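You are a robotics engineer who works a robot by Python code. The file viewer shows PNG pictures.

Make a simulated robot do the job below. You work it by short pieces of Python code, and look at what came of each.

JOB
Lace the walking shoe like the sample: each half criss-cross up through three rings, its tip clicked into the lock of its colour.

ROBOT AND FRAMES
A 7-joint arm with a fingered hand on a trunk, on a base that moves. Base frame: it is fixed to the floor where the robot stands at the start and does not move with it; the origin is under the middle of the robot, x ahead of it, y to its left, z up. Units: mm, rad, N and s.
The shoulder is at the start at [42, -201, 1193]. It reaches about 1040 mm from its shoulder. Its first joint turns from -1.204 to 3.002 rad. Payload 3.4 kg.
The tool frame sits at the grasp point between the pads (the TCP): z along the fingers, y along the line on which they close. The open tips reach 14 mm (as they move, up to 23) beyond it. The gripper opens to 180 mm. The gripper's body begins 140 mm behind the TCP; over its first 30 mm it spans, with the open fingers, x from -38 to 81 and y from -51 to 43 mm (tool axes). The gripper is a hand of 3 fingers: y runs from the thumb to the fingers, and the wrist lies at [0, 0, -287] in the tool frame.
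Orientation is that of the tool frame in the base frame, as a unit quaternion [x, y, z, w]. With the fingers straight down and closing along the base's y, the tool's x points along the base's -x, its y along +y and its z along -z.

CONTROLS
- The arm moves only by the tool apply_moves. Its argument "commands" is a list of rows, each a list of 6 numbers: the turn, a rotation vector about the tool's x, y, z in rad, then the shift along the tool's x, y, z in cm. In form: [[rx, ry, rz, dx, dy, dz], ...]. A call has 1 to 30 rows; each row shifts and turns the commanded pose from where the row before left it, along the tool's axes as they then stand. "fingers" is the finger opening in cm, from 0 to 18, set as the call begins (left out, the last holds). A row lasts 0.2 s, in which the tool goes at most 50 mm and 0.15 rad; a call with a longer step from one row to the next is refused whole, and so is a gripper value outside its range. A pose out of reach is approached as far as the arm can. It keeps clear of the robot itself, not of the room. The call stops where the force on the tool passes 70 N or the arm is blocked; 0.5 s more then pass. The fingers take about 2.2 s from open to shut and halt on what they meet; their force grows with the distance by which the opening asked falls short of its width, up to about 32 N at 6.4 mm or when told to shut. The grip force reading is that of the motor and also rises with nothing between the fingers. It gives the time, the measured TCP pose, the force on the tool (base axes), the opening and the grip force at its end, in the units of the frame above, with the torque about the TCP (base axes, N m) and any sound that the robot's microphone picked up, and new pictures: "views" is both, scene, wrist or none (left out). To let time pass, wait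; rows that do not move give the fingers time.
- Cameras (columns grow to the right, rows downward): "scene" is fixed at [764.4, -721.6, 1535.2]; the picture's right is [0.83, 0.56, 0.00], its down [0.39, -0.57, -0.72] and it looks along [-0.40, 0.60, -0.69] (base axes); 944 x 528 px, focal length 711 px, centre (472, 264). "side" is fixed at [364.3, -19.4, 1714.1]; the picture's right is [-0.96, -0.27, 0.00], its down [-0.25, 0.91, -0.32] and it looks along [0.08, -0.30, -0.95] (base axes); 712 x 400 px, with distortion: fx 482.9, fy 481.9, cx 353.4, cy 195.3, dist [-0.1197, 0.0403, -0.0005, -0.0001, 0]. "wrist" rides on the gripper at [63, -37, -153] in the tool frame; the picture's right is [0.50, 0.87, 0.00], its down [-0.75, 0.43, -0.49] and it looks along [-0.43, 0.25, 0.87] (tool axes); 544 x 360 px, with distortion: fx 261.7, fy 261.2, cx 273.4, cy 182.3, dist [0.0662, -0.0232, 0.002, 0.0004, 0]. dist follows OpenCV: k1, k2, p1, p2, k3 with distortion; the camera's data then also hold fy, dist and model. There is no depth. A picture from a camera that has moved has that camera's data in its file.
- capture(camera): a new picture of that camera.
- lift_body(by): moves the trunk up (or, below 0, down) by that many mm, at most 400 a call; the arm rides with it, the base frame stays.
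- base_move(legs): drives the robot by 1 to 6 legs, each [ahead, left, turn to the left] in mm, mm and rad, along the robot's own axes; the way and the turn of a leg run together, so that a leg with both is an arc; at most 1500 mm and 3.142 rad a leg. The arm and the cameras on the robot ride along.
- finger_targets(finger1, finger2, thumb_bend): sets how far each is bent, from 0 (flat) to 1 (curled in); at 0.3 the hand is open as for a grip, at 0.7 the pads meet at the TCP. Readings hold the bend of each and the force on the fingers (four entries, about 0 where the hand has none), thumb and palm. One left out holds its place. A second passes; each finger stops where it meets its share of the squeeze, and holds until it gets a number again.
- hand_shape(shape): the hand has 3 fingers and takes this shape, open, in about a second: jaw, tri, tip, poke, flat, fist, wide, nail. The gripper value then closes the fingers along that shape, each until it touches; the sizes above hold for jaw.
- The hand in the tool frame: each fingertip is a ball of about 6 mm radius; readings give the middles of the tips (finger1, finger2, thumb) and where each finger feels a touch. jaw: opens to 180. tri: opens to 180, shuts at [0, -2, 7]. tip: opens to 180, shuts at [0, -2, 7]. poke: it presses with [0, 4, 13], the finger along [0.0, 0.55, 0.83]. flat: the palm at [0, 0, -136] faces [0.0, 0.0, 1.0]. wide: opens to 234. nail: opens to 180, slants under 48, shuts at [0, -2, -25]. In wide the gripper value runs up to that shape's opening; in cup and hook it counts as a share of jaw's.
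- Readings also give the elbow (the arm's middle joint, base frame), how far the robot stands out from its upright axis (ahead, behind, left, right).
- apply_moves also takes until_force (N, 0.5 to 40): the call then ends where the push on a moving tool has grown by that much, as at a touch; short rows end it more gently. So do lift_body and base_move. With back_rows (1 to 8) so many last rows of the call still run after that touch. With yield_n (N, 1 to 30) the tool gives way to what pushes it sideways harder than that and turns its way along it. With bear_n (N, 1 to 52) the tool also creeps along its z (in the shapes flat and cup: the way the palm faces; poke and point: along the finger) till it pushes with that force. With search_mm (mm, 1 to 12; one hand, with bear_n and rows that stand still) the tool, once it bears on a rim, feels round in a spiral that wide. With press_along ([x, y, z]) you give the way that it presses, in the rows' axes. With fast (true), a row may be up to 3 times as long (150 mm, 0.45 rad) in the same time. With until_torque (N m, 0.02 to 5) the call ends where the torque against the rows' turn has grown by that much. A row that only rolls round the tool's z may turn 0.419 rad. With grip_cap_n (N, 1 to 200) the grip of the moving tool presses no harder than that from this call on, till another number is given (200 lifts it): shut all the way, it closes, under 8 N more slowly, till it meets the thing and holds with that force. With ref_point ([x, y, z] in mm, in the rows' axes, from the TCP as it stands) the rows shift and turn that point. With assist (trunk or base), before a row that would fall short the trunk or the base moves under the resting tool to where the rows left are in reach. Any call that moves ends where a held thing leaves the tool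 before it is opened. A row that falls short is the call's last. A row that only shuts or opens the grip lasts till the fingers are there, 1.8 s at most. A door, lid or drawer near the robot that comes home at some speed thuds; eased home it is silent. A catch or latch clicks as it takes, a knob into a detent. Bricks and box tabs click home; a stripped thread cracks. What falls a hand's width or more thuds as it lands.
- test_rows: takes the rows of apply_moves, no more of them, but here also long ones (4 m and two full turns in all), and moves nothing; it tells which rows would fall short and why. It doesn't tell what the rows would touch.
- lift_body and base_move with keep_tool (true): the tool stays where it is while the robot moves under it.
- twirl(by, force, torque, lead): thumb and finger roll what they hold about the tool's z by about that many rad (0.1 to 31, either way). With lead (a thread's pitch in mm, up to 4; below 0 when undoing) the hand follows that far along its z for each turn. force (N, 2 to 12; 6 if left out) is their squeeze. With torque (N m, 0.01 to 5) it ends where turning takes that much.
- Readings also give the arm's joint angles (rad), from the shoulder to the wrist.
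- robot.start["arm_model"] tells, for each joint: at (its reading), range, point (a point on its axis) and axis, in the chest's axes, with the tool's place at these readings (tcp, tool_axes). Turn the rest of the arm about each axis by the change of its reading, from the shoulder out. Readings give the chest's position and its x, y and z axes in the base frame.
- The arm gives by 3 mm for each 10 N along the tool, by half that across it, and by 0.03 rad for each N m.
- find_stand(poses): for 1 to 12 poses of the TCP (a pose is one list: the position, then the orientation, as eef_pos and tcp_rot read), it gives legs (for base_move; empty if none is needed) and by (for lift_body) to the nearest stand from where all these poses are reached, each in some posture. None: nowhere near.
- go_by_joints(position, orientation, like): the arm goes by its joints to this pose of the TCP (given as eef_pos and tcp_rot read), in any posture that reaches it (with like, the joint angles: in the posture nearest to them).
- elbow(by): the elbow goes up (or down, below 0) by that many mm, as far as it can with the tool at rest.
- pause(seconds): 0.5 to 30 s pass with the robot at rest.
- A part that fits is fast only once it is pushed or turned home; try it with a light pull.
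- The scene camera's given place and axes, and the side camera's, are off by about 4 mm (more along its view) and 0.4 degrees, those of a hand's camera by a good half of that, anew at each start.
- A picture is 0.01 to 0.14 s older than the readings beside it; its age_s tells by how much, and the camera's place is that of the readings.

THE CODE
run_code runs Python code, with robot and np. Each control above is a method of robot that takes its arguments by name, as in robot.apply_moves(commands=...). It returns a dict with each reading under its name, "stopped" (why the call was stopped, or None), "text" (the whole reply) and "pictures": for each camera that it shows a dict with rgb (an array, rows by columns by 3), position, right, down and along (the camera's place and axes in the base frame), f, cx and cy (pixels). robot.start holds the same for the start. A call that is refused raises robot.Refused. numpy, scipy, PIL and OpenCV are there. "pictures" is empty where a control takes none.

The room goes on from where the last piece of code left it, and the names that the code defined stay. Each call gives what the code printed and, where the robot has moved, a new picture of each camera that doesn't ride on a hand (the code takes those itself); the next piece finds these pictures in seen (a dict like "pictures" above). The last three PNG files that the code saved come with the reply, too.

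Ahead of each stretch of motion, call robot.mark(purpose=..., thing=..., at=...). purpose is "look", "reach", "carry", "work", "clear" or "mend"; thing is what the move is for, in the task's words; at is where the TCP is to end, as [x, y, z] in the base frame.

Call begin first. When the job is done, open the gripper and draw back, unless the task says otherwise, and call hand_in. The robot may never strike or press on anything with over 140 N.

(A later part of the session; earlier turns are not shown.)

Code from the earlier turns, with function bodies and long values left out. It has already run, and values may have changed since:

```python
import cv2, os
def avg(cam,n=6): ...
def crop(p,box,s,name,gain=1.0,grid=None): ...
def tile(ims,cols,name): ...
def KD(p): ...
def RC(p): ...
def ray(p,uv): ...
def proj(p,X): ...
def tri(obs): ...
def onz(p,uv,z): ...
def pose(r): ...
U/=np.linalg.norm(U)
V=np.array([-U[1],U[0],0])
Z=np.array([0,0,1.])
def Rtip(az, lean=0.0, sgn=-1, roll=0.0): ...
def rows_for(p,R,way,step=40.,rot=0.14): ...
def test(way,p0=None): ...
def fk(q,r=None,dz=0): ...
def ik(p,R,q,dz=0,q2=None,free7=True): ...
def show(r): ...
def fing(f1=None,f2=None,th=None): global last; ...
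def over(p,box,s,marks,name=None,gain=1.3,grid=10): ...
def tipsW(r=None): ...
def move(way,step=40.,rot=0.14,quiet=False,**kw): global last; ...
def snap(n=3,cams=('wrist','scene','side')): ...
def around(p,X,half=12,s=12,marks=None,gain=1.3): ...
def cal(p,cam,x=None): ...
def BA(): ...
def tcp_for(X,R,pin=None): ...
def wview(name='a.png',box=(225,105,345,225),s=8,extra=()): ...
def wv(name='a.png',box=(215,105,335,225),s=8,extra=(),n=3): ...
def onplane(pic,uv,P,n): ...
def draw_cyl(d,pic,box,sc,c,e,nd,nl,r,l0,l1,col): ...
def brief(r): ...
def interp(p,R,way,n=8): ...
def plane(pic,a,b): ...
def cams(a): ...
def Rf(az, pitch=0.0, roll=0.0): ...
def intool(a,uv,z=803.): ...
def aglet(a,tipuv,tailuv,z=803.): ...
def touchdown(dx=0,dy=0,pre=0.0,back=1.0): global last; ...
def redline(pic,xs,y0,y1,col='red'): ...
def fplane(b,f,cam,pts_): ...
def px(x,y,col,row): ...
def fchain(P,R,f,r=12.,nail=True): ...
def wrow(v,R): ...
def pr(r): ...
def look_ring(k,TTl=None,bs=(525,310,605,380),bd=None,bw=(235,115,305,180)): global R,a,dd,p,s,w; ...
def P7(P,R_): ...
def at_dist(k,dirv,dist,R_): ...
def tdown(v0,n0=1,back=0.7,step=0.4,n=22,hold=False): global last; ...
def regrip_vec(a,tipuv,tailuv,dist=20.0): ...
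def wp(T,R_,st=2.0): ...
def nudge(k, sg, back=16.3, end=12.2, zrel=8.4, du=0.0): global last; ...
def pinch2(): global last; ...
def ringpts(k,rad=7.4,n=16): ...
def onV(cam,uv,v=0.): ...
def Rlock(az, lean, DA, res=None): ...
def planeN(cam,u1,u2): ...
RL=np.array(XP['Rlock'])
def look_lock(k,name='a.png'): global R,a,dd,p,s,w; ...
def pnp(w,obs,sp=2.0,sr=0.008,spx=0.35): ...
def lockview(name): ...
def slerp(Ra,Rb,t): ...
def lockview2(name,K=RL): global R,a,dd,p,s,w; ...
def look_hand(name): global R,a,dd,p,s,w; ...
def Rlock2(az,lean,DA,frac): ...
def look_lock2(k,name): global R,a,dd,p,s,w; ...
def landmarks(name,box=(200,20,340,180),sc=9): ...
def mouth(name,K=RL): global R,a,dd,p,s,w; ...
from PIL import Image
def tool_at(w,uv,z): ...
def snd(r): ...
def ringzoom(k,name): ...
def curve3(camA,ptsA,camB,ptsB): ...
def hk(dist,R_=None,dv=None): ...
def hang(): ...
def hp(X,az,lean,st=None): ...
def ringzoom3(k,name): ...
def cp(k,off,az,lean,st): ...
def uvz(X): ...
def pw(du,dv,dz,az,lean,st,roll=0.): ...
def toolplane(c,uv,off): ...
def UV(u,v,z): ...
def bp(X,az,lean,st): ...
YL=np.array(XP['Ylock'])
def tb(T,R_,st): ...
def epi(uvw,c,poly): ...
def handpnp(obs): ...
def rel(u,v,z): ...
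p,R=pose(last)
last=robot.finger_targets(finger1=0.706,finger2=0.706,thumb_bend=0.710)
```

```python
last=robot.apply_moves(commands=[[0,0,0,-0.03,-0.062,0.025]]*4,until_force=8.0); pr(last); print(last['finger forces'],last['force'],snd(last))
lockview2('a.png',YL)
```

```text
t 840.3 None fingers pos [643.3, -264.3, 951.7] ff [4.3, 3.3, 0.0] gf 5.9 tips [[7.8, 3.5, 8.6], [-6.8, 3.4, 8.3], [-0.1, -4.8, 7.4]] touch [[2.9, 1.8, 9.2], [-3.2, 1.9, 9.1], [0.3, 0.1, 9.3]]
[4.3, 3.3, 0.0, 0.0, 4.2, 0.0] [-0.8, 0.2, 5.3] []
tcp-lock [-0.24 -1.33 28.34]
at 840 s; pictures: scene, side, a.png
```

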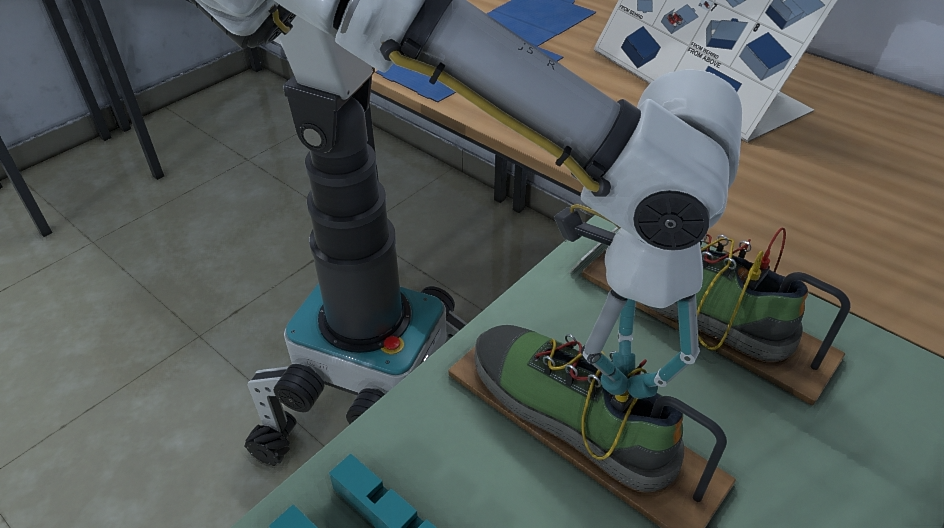

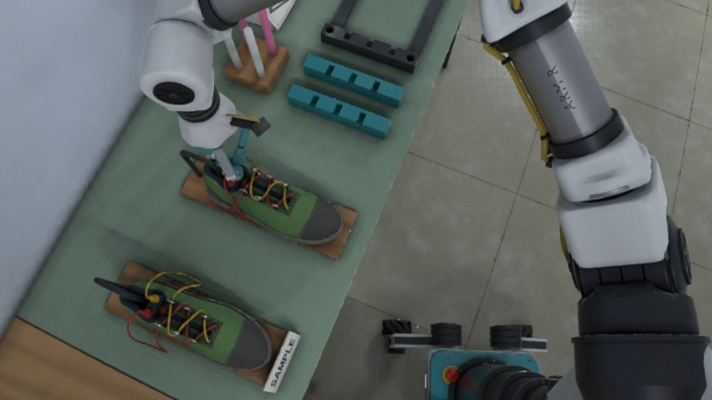

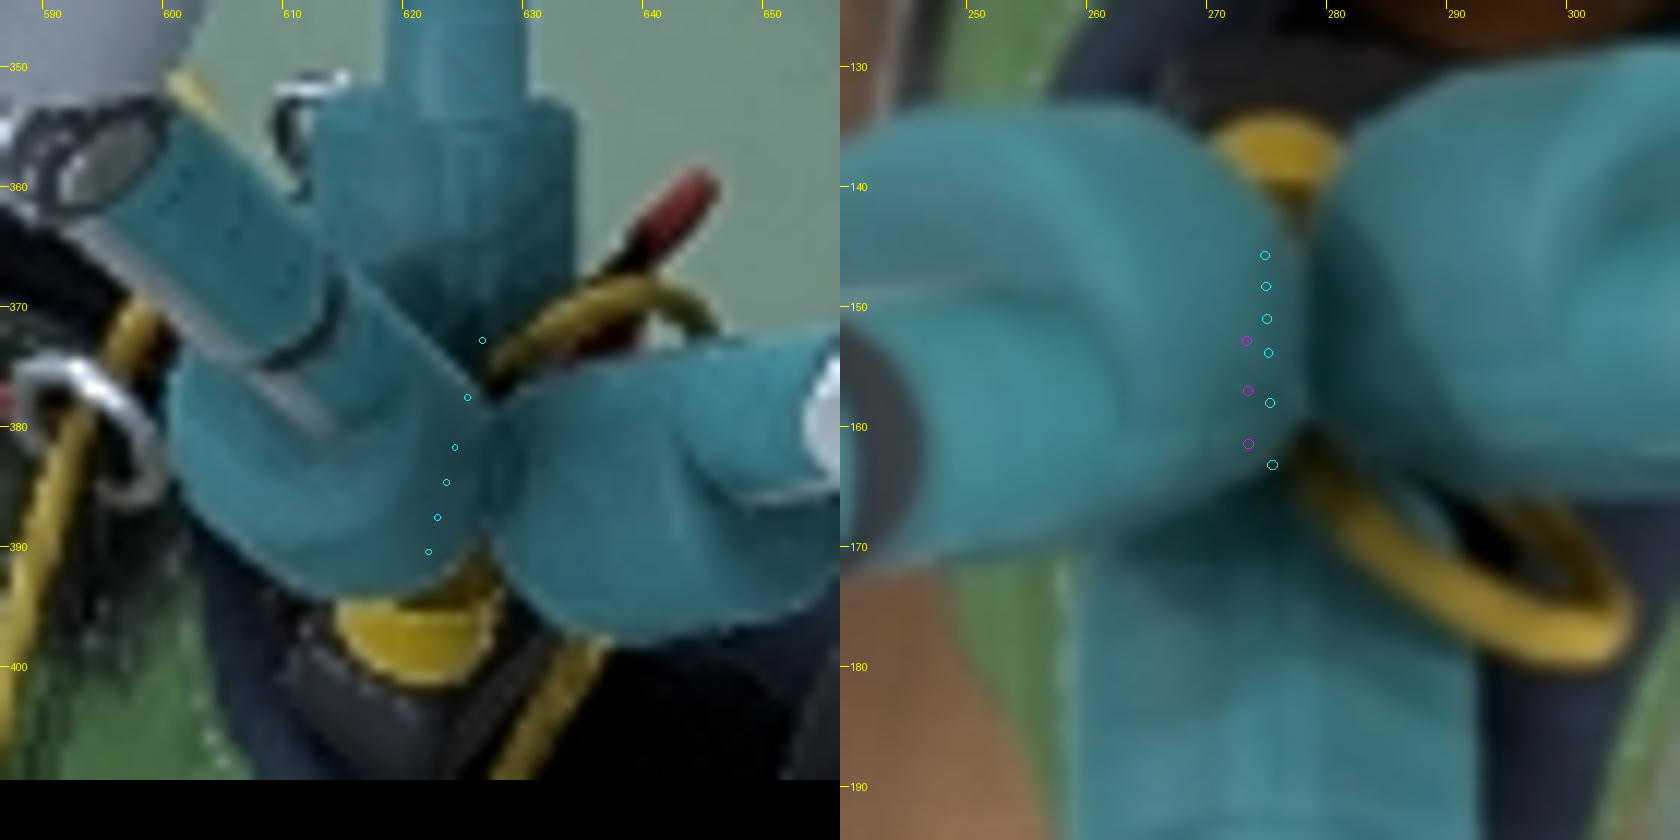

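```python
last=robot.apply_moves(commands=[[0,0,0,-0.01,-0.02,0.08]]*5,until_force=10.0); pr(last); print(last['finger forces'],last['force'],snd(last))
lockview2('a.png',YL)
```

```text
t 841.8 None fingers pos [645.9, -265.7, 947.6] ff [4.6, 3.0, 0.1] gf 6.6 tips [[6.0, 4.1, 8.0], [-6.8, 3.4, 8.3], [-0.5, -5.8, 5.6]] touch [[3.3, 2.0, 8.2], [-2.6, 0.9, 8.8], [0.0, -1.0, 7.8]]
[4.6, 3.0, 0.1, 0.0, 5.0, 0.0] [-0.6, 0.0, 5.2] ['heard: snap']
tcp-lock [ 2.51 -2.4  24.24]
at 842 s; pictures: scene, side, a.png
```

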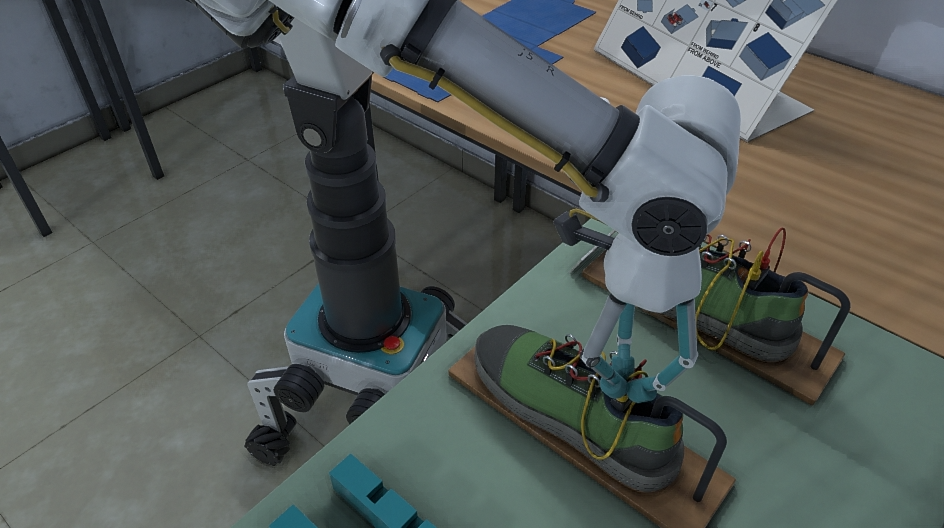

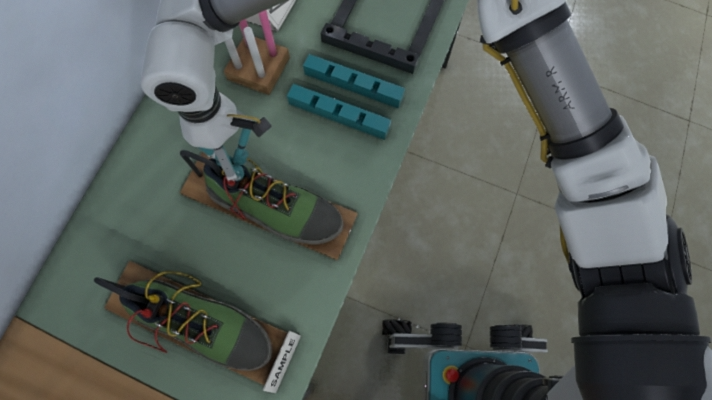

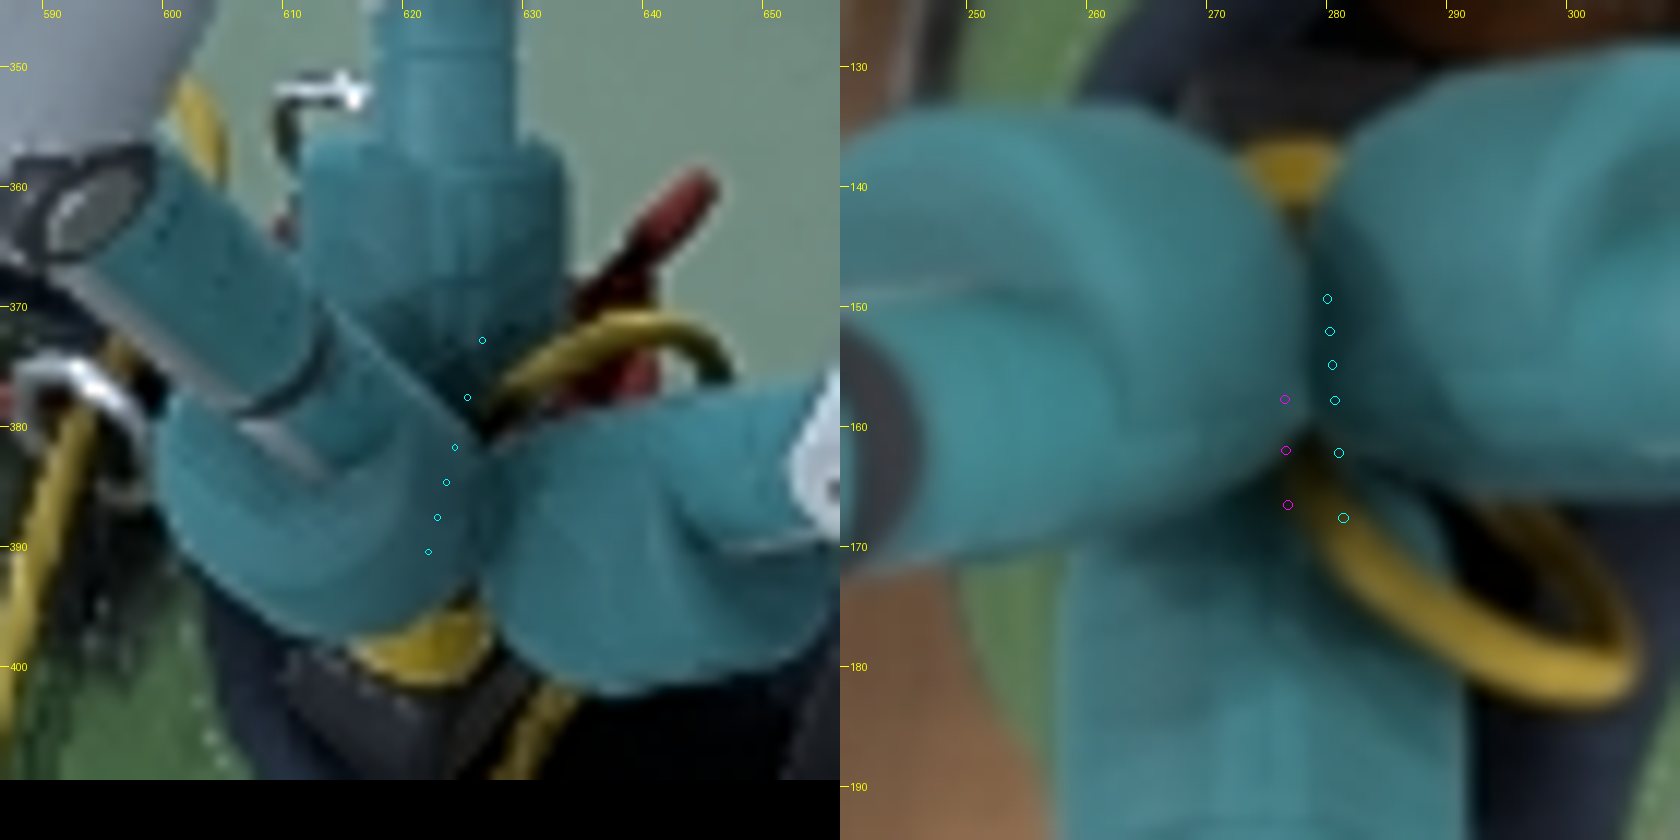

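```python
p,R=pose(last)
robot.mark(purpose='work',thing='check the yellow lace tip in its lock with a light pull',at=[float(x) for x in YL+Z*21])
last=robot.finger_targets(finger1=0.686,finger2=0.686,thumb_bend=0.686); pr(last); print(last['force'],snd(last))
last=robot.apply_moves(commands=[wrow(V*0.6-Z*1.5,R)]*2,until_force=3.0); pr(last); print(last['force'],snd(last))
last=robot.finger_targets(finger1=0.70,finger2=0.70,thumb_bend=0.70); pr(last); print(last['finger forces'],last['force'],snd(last))
last=robot.apply_moves(commands=[wrow(Z*0.45,R)]*4+[[0]*6]*2,until_force=3.0); pr(last); print(last['finger forces'],last['force'],last.get('mean force'),snd(last))
lockview2('a.png',YL)
```

```text
t 842.8 None fingers pos [642.6, -266.3, 944.1] ff [0.1, 0.0, 0.1] gf 0.2 tips [[8.5, 5.5, 8.1], [-9.4, 4.3, 8.7], [0.3, -11.4, 6.7]] touch None
[0.6, -0.7, 0.4] []
t 843.6 None fingers pos [644.1, -265.4, 942.6] ff [0.0, 0.0, 0.0] gf 0.0 tips [[8.5, 5.5, 8.1], [-9.4, 4.3, 8.7], [0.3, -11.4, 6.7]] touch None
[0.5, -0.1, -1.0] []
t 844.7 None fingers pos [644.3, -265.3, 941.1] ff [3.6, 3.8, 0.1] gf 5.5 tips [[7.0, 4.0, 8.2], [-6.5, 4.3, 9.0], [-0.3, -7.8, 7.4]] touch [[2.9, 1.9, 7.8], [-2.3, 2.5, 6.8], [0.3, -2.6, 6.9]]
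[3.6, 3.8, 0.1, 0.0, 3.3, 0.0] [0.0, -0.3, -0.1] []
t 846.1 None fingers pos [644.1, -265.6, 941.8] ff [4.0, 3.5, 0.0] gf 6.0 tips [[7.0, 4.0, 8.2], [-6.5, 4.3, 9.0], [-0.3, -7.8, 7.4]] touch [[3.0, 3.1, 7.8], [-2.6, 3.0, 8.1], [1.3, -2.9, 7.3]]
[4.0, 3.5, 0.0, 0.0, 3.6, 0.1] [-0.4, 0.9, -2.3] [-0.09, 0.32, -2.12] []
tcp-lock [ 0.71 -2.52 18.44]
at 846 s; pictures: scene, side, a.png
```

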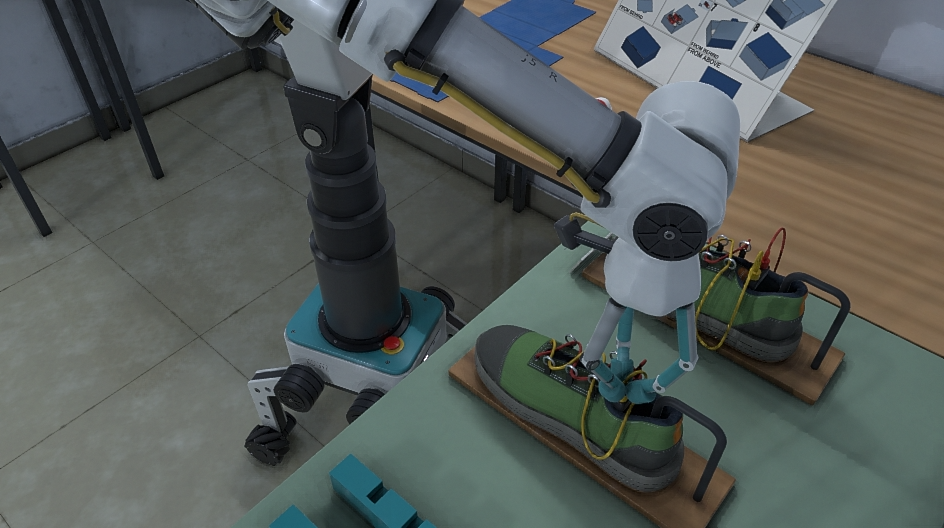

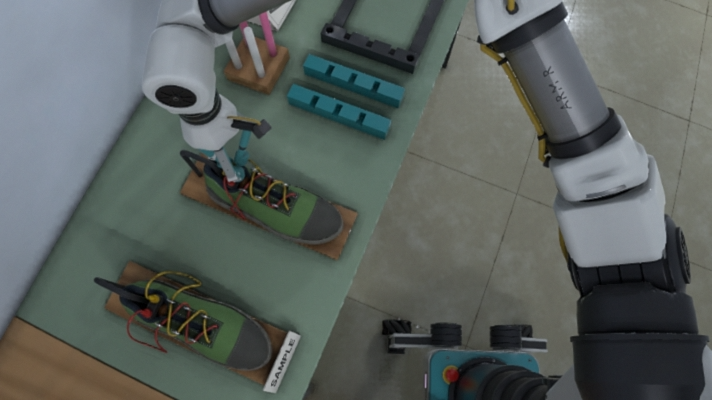

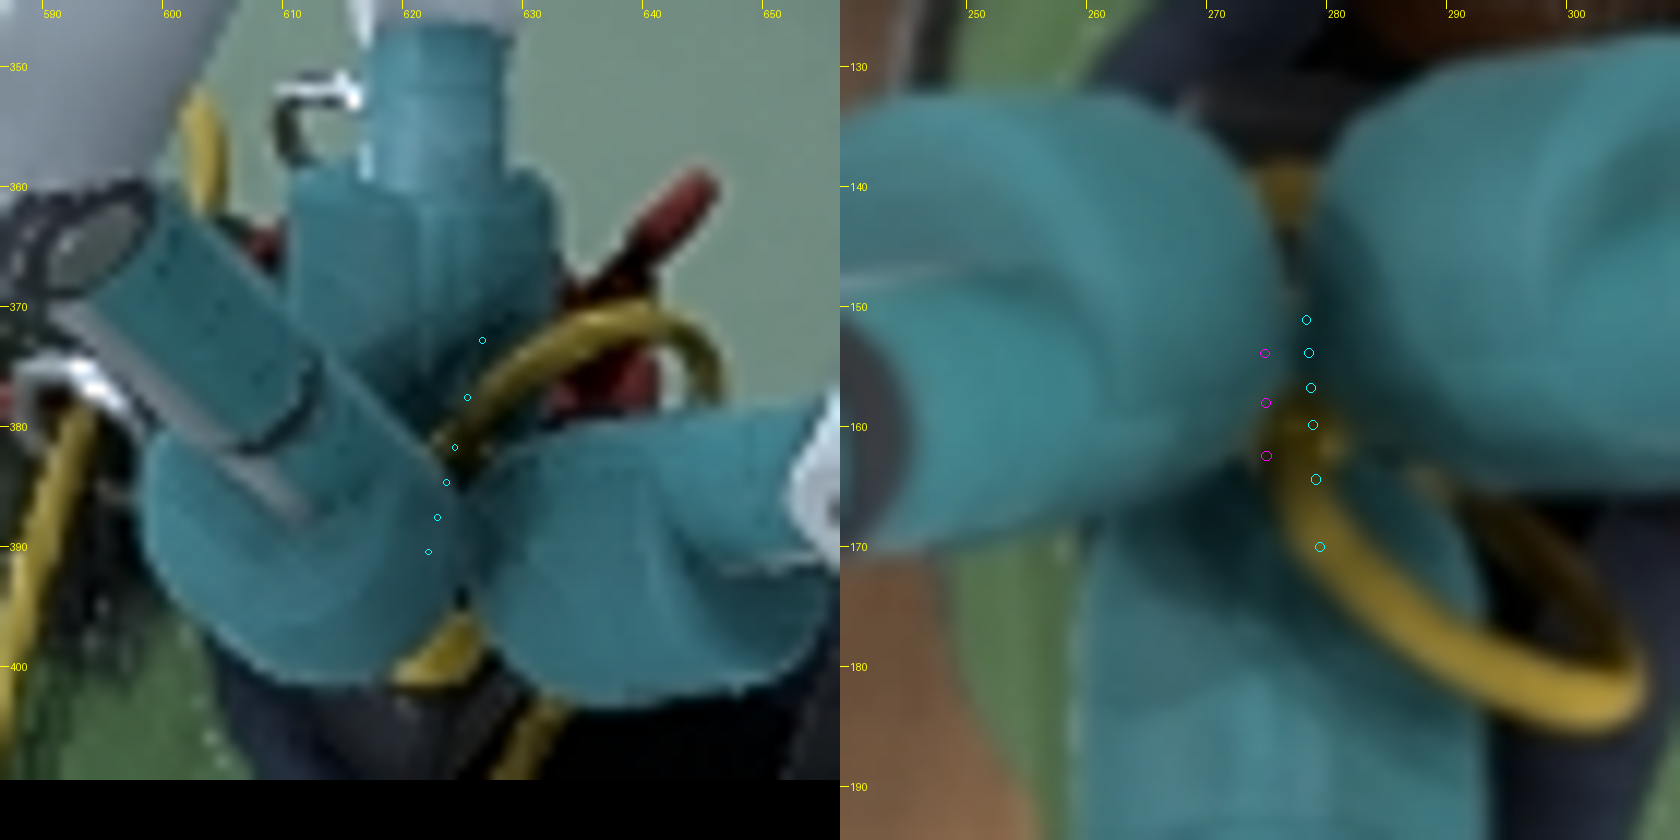

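```python
p,R=pose(last)
robot.mark(purpose='clear',thing='laced shoe',at=[float(x) for x in p+Z*62])
last=robot.finger_targets(finger1=0.66,finger2=0.66,thumb_bend=0.66); pr(last); print(last['force'],snd(last))
move([(p+Z*14,R,5.0),(p+Z*62,R,14.0)],quiet=True); pr(last); print(last['force'],snd(last))
lockview2('a.png',YL); landmarks('b.png',(200,0,380,220),6)
```

```text
t 847.0 None fingers pos [644.8, -264.5, 943.9] ff [0.0, 0.1, 0.1] gf 0.1 tips [[13.1, 7.7, 7.6], [-12.7, 7.7, 7.8], [0.5, -15.8, 7.2]] touch None
[0.2, -0.1, 0.1] []
  err [ 0.1  1.2 -1.7] [-0.36 -0.03 -0.  ]
t 848.9 None fingers pos [644.2, -264.4, 1002.1] ff [0.0, 0.1, 0.1] gf 0.1 tips [[13.1, 7.7, 7.6], [-12.7, 7.7, 7.8], [0.5, -15.8, 7.2]] touch None
[0.4, -0.3, -0.3] []
tcp-lock [ 0.66 -1.32 78.74]
R1 [287.19   9.53]
R2 [280.51  51.68]
R3 [274.06  90.19]
L1 [338.2   20.12]
L2 [330.01  61.42]
L3 [321.68  98.81]
Rlock [304.78 130.74]
Ylock [277.15 125.9 ]
at 849 s; pictures: scene, side, a.png, b.png
```

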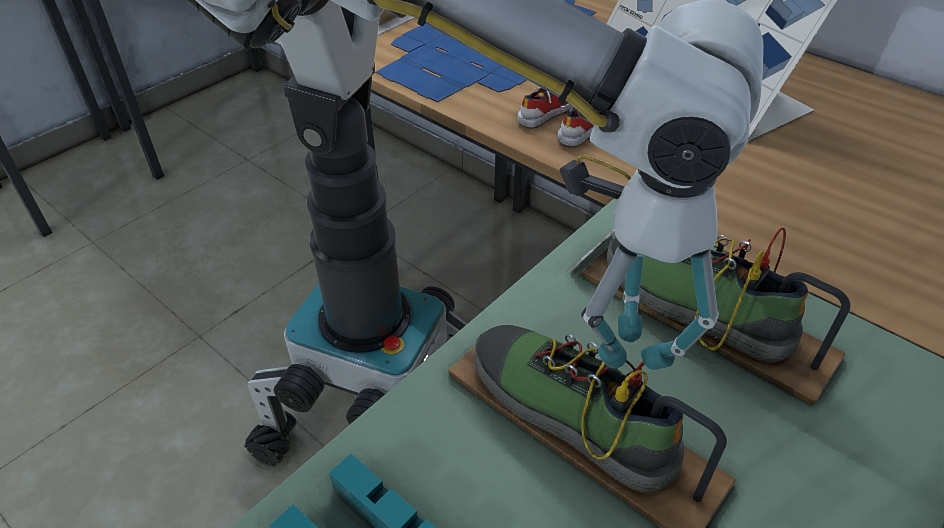

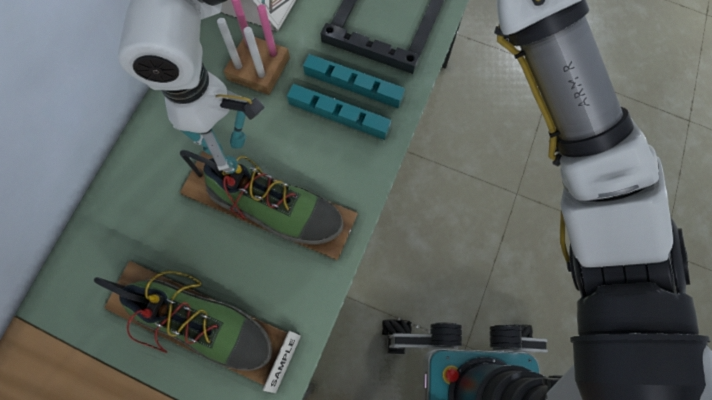

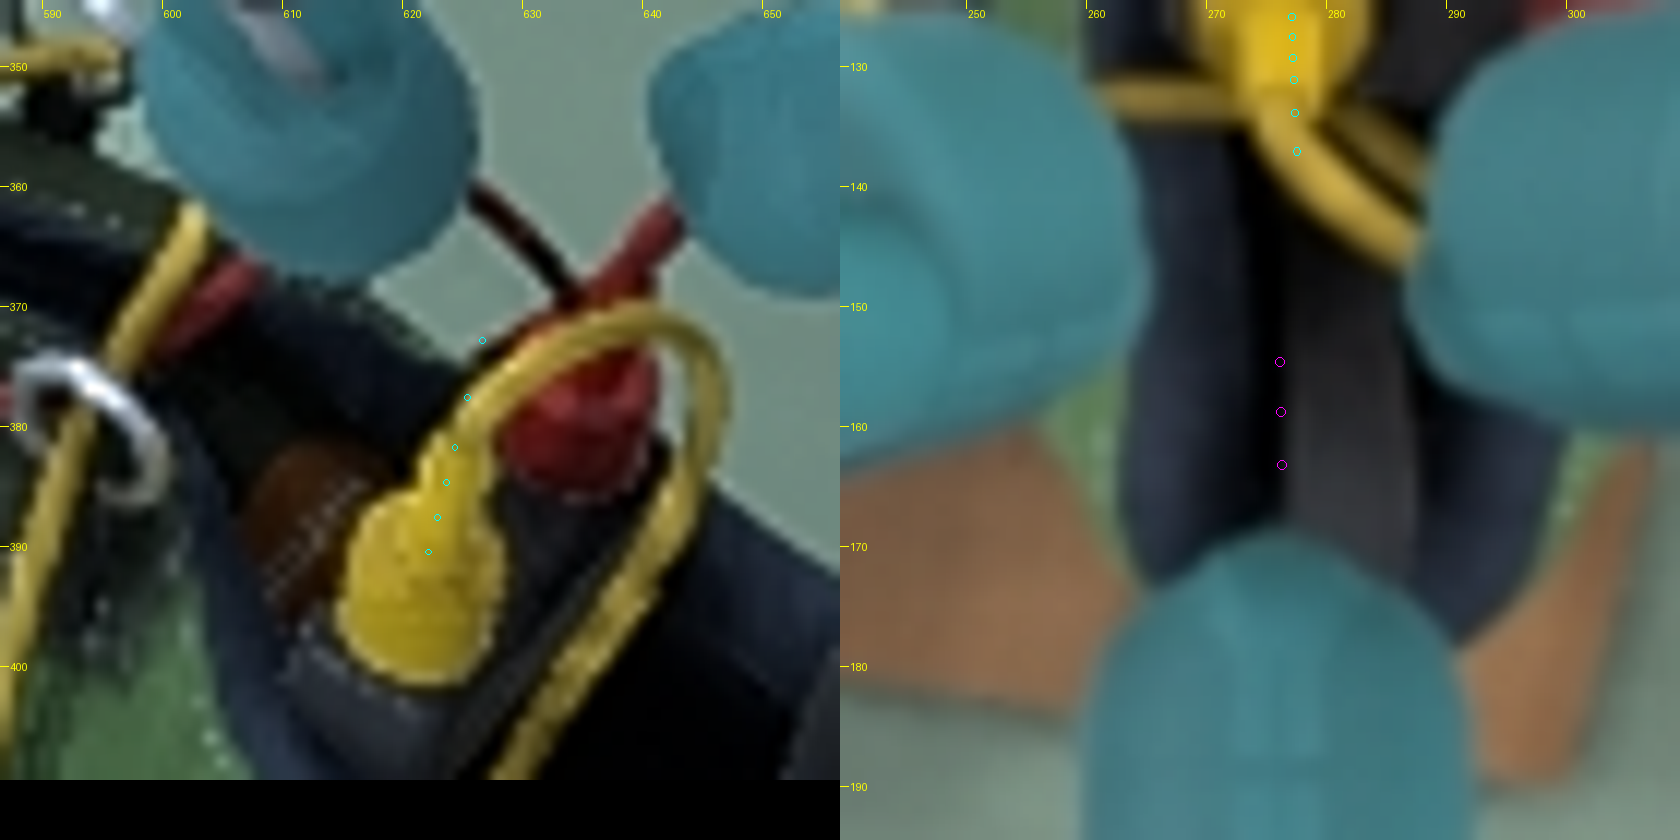

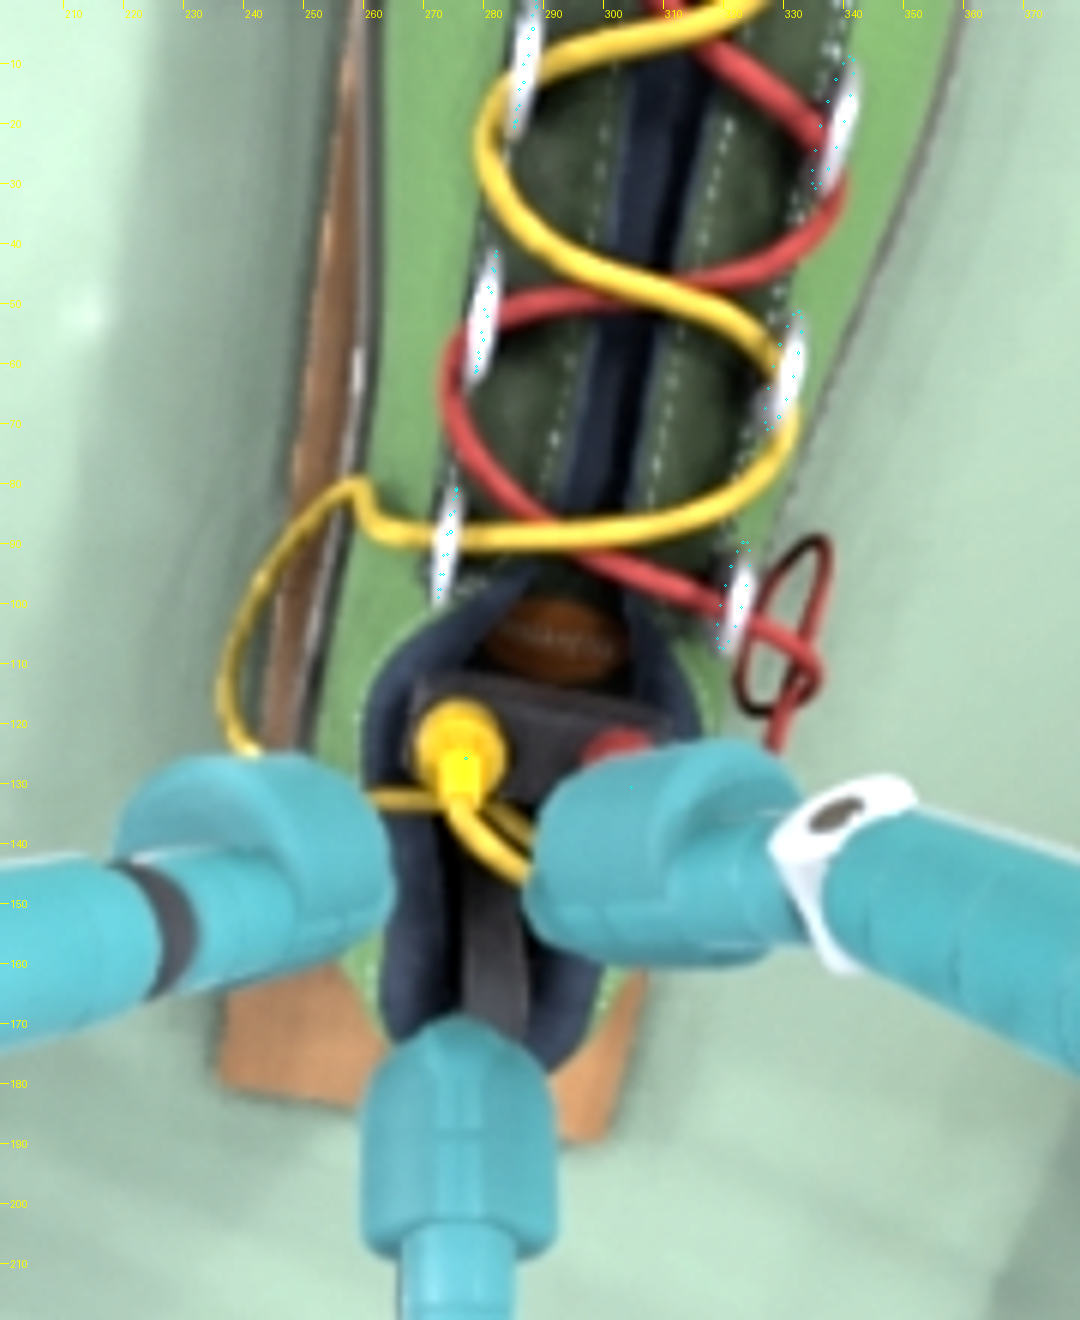

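```python
p,R=pose(last); PF=np.array([500.,-350.,1120.])
robot.mark(purpose='clear',thing='laced shoe',at=[float(x) for x in PF])
move([(p+np.array([-25,-15,55.]),Rtip(-112,0),30),(PF,Rtip(-100,0),38)],rot=0.12,quiet=True,fingers=12); pr(last); print(snd(last),last['grip_width'])
a=snap(12); w,s,dd=cams(a); p,R=pose(last)
tile([crop(a['scene'],(500,310,700,480),4.6,None,1.5,20),crop(a['scene'],(650,200,850,370),4.6,None,1.5,20)],2,'a.png')
tile([crop(a['side'],(195,140,320,240),7.5,None,1.4,20),crop(a['side'],(115,260,240,360),7.5,None,1.4,20)],2,'b.png')
crop(a['wrist'],(0,0,544,360),3,'c.png',1.2,50)
```

```text
err [-0.1 -0.7 -0.2] [ 0.12  0.1  -0.1 ]
t 851.1 None nail pos [499.9, -350.7, 1119.8] ff [0.0, 0.1, 0.0] gf 0.1 tips [[57.7, 32.2, 7.6], [-57.2, 33.2, 8.4], [0.2, -66.6, 8.4]] touch None
[] 121.6
at 851 s; pictures: scene, side, a.png, b.png, c.png
```

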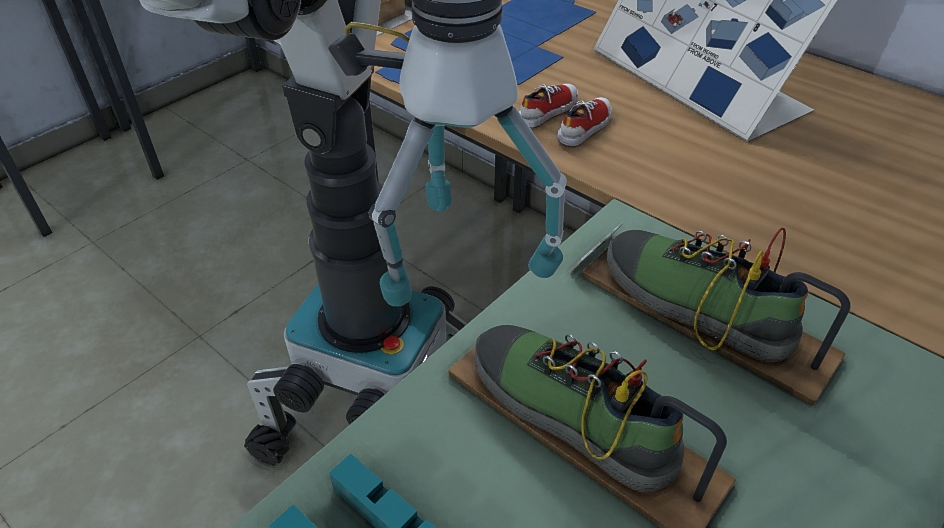

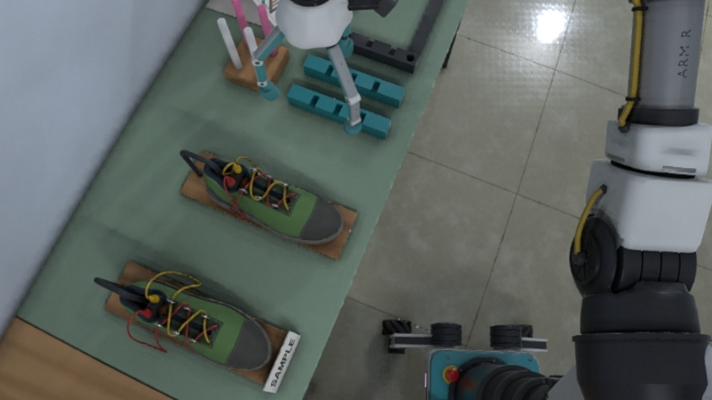

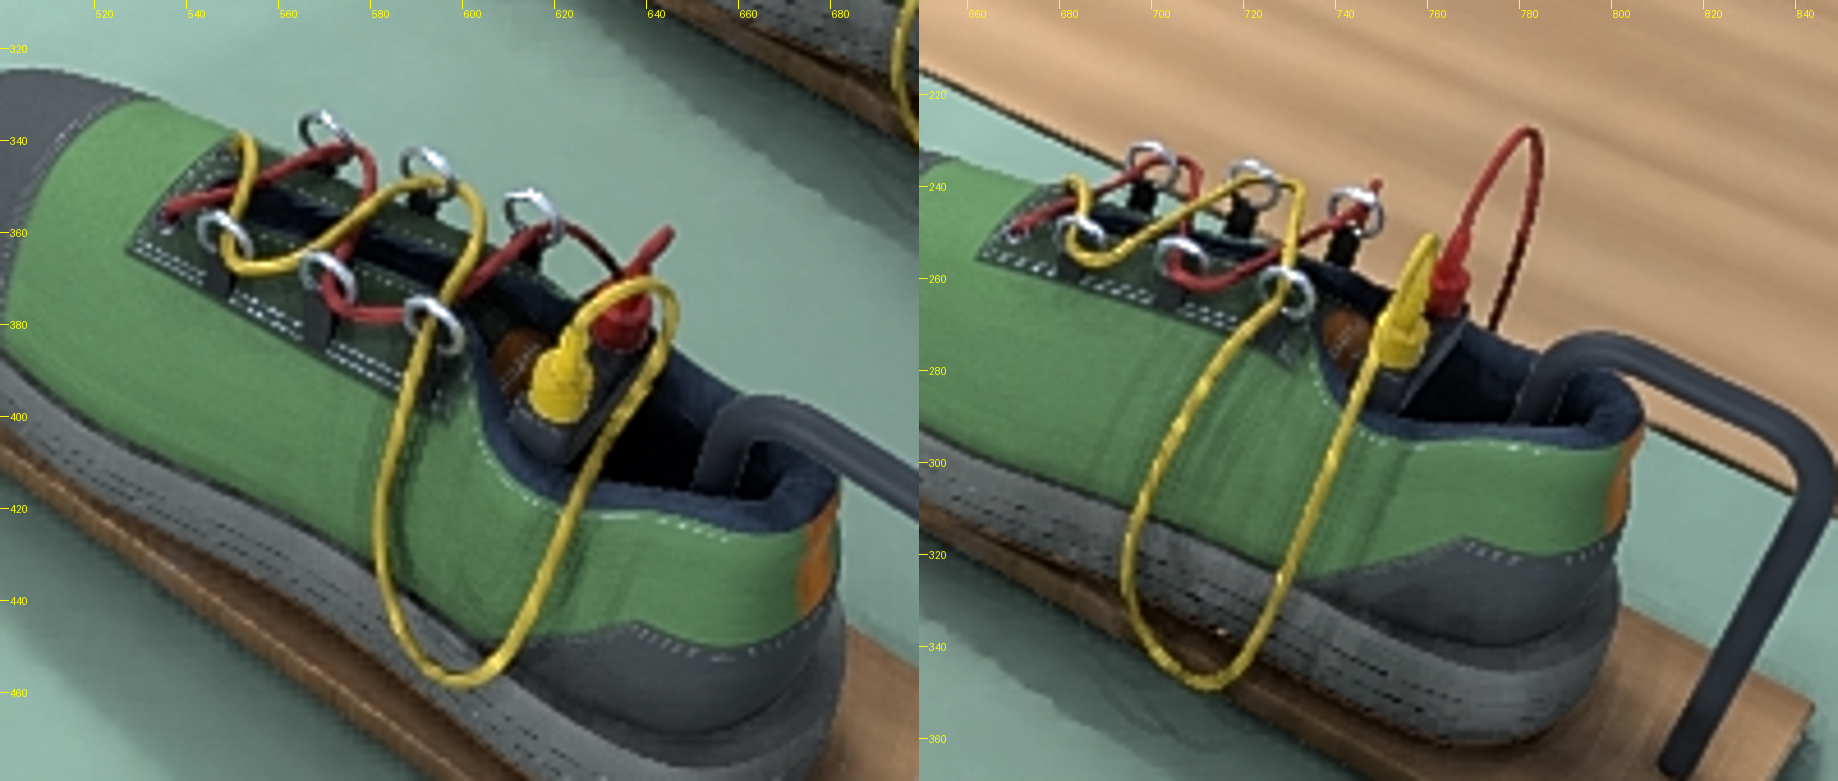

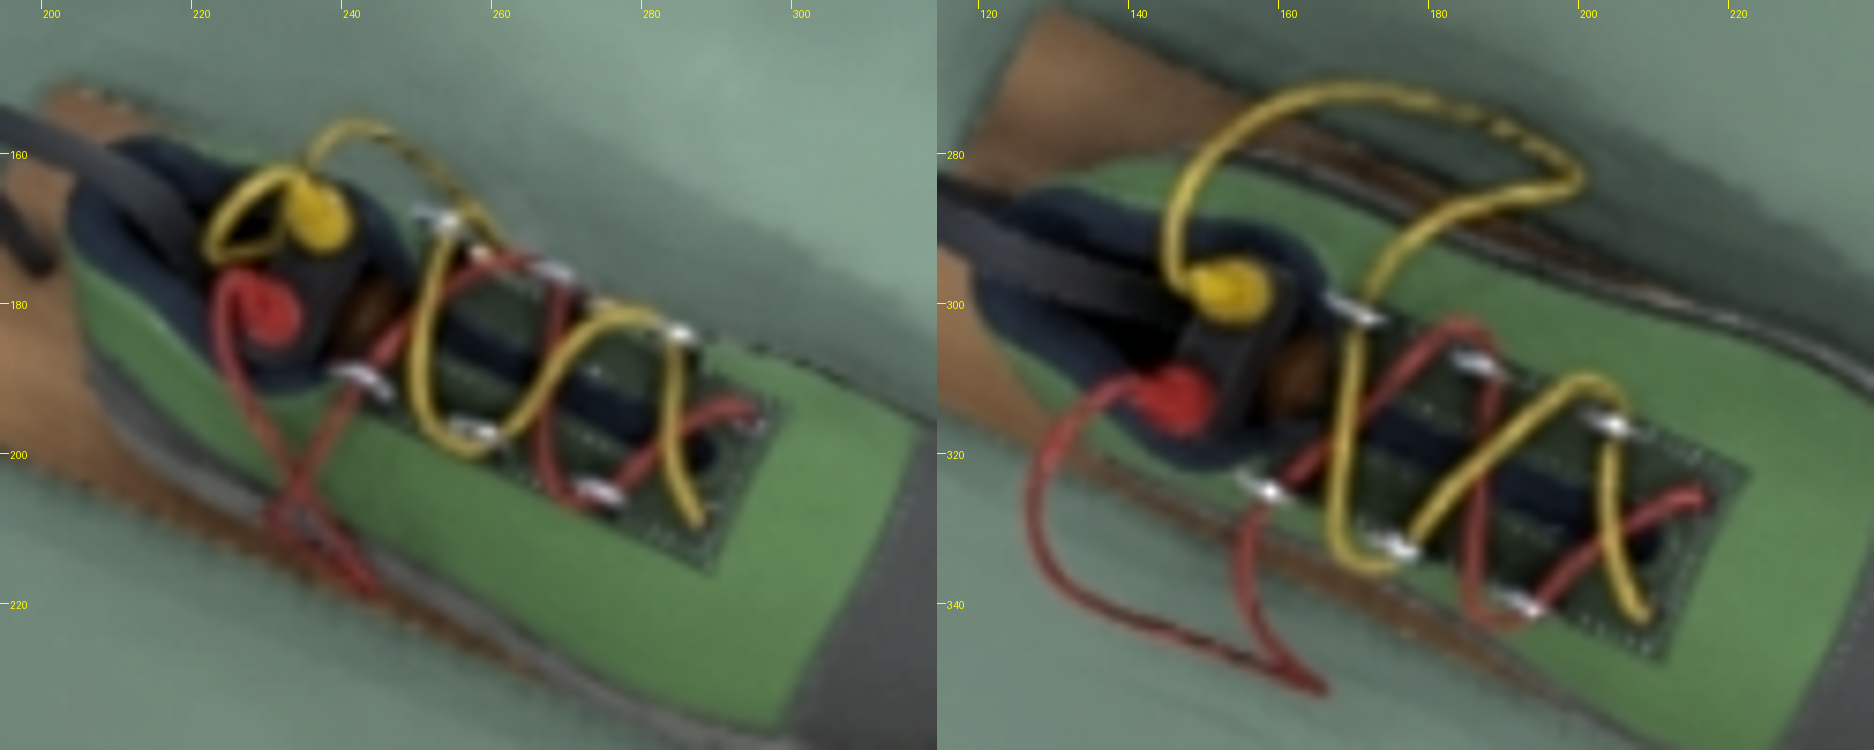

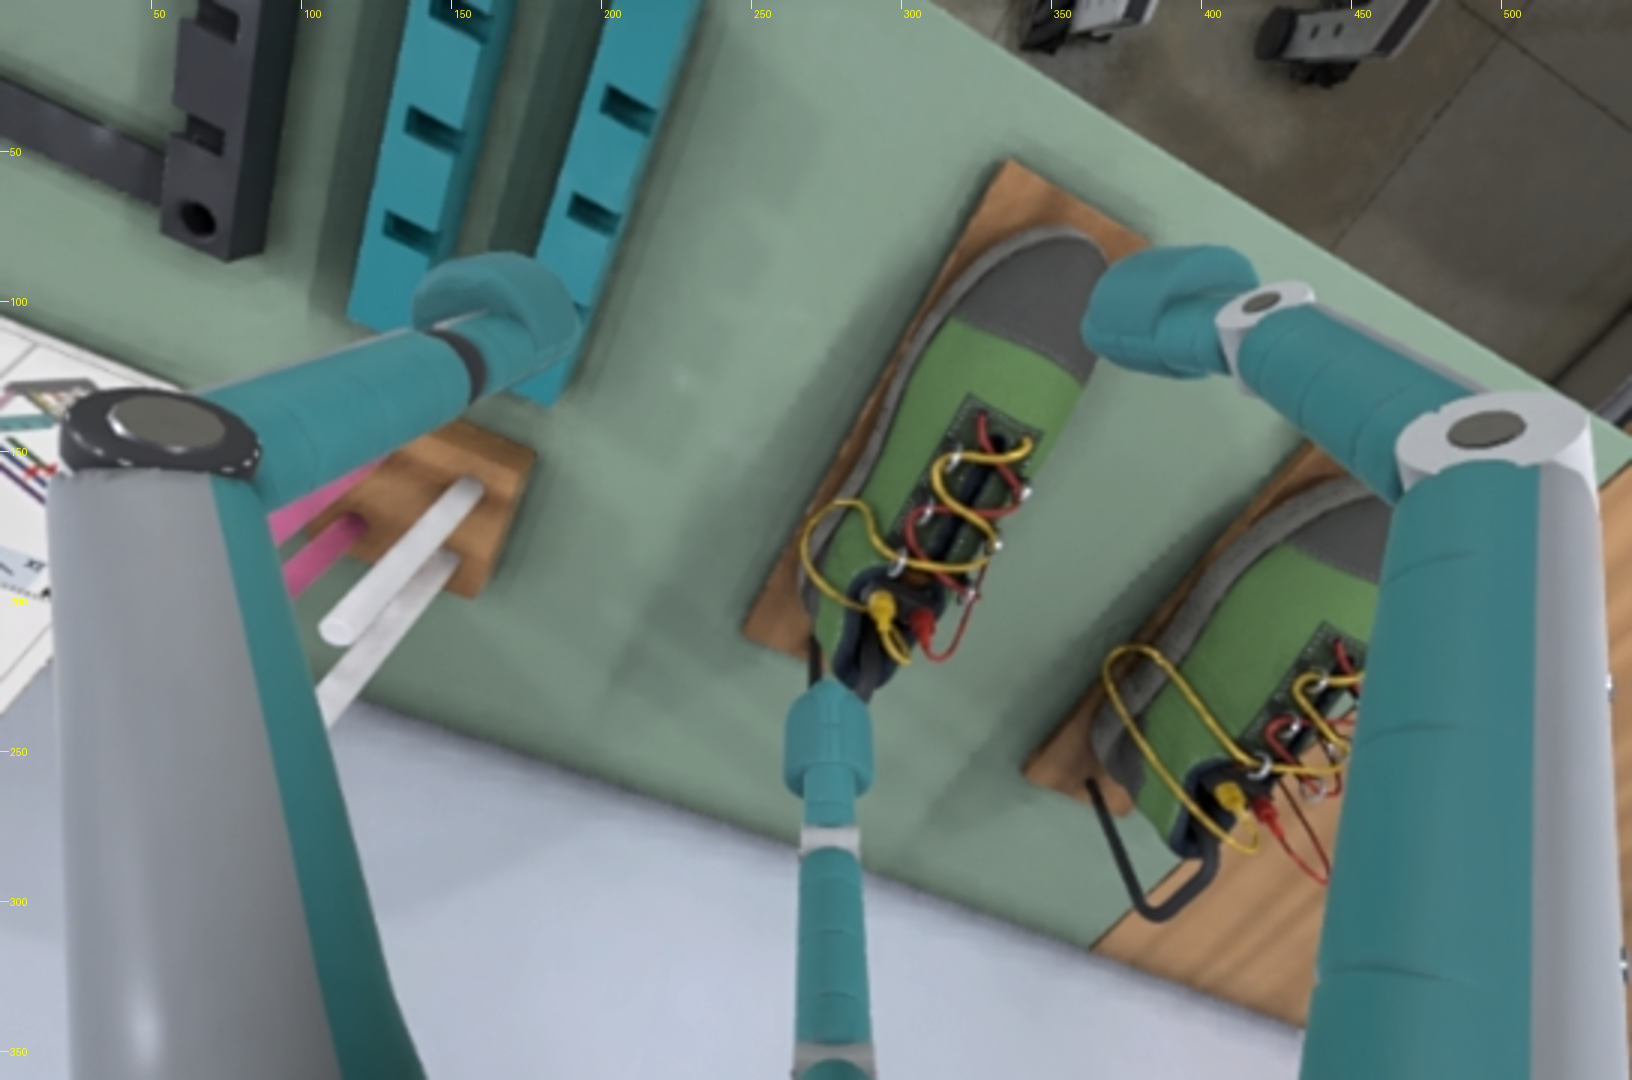

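```python
st=robot.start['pictures']
ims=[]
for k in ('scene','side'):
    A=st[k]['rgb'].astype(float); Bm=a[k]['rgb'].astype(float); Bm*=A.mean()/Bm.mean()
    D=cv2.GaussianBlur(np.abs(A-Bm).max(2),(3,3),0); ims.append(Image.fromarray(np.clip(D*4,0,255).astype(np.uint8)).convert('RGB'))
tile(ims,2,'a.png')
mk=[(K_+Z*h,0.25,(0,255,255)) for K_ in (YL,RL) for h in (0,15.6)]
uw=proj(w,(YL+RL)/2).astype(int)
tile([over(s,(606,355,654,405),16,mk,None,1.8,5),over(w,(uw[0]-22,uw[1]-16,uw[0]+22,uw[1]+28),18,mk,None,1.4,5)],2,'b.png')
```

```text
at 851 s; pictures: a.png, b.png
```

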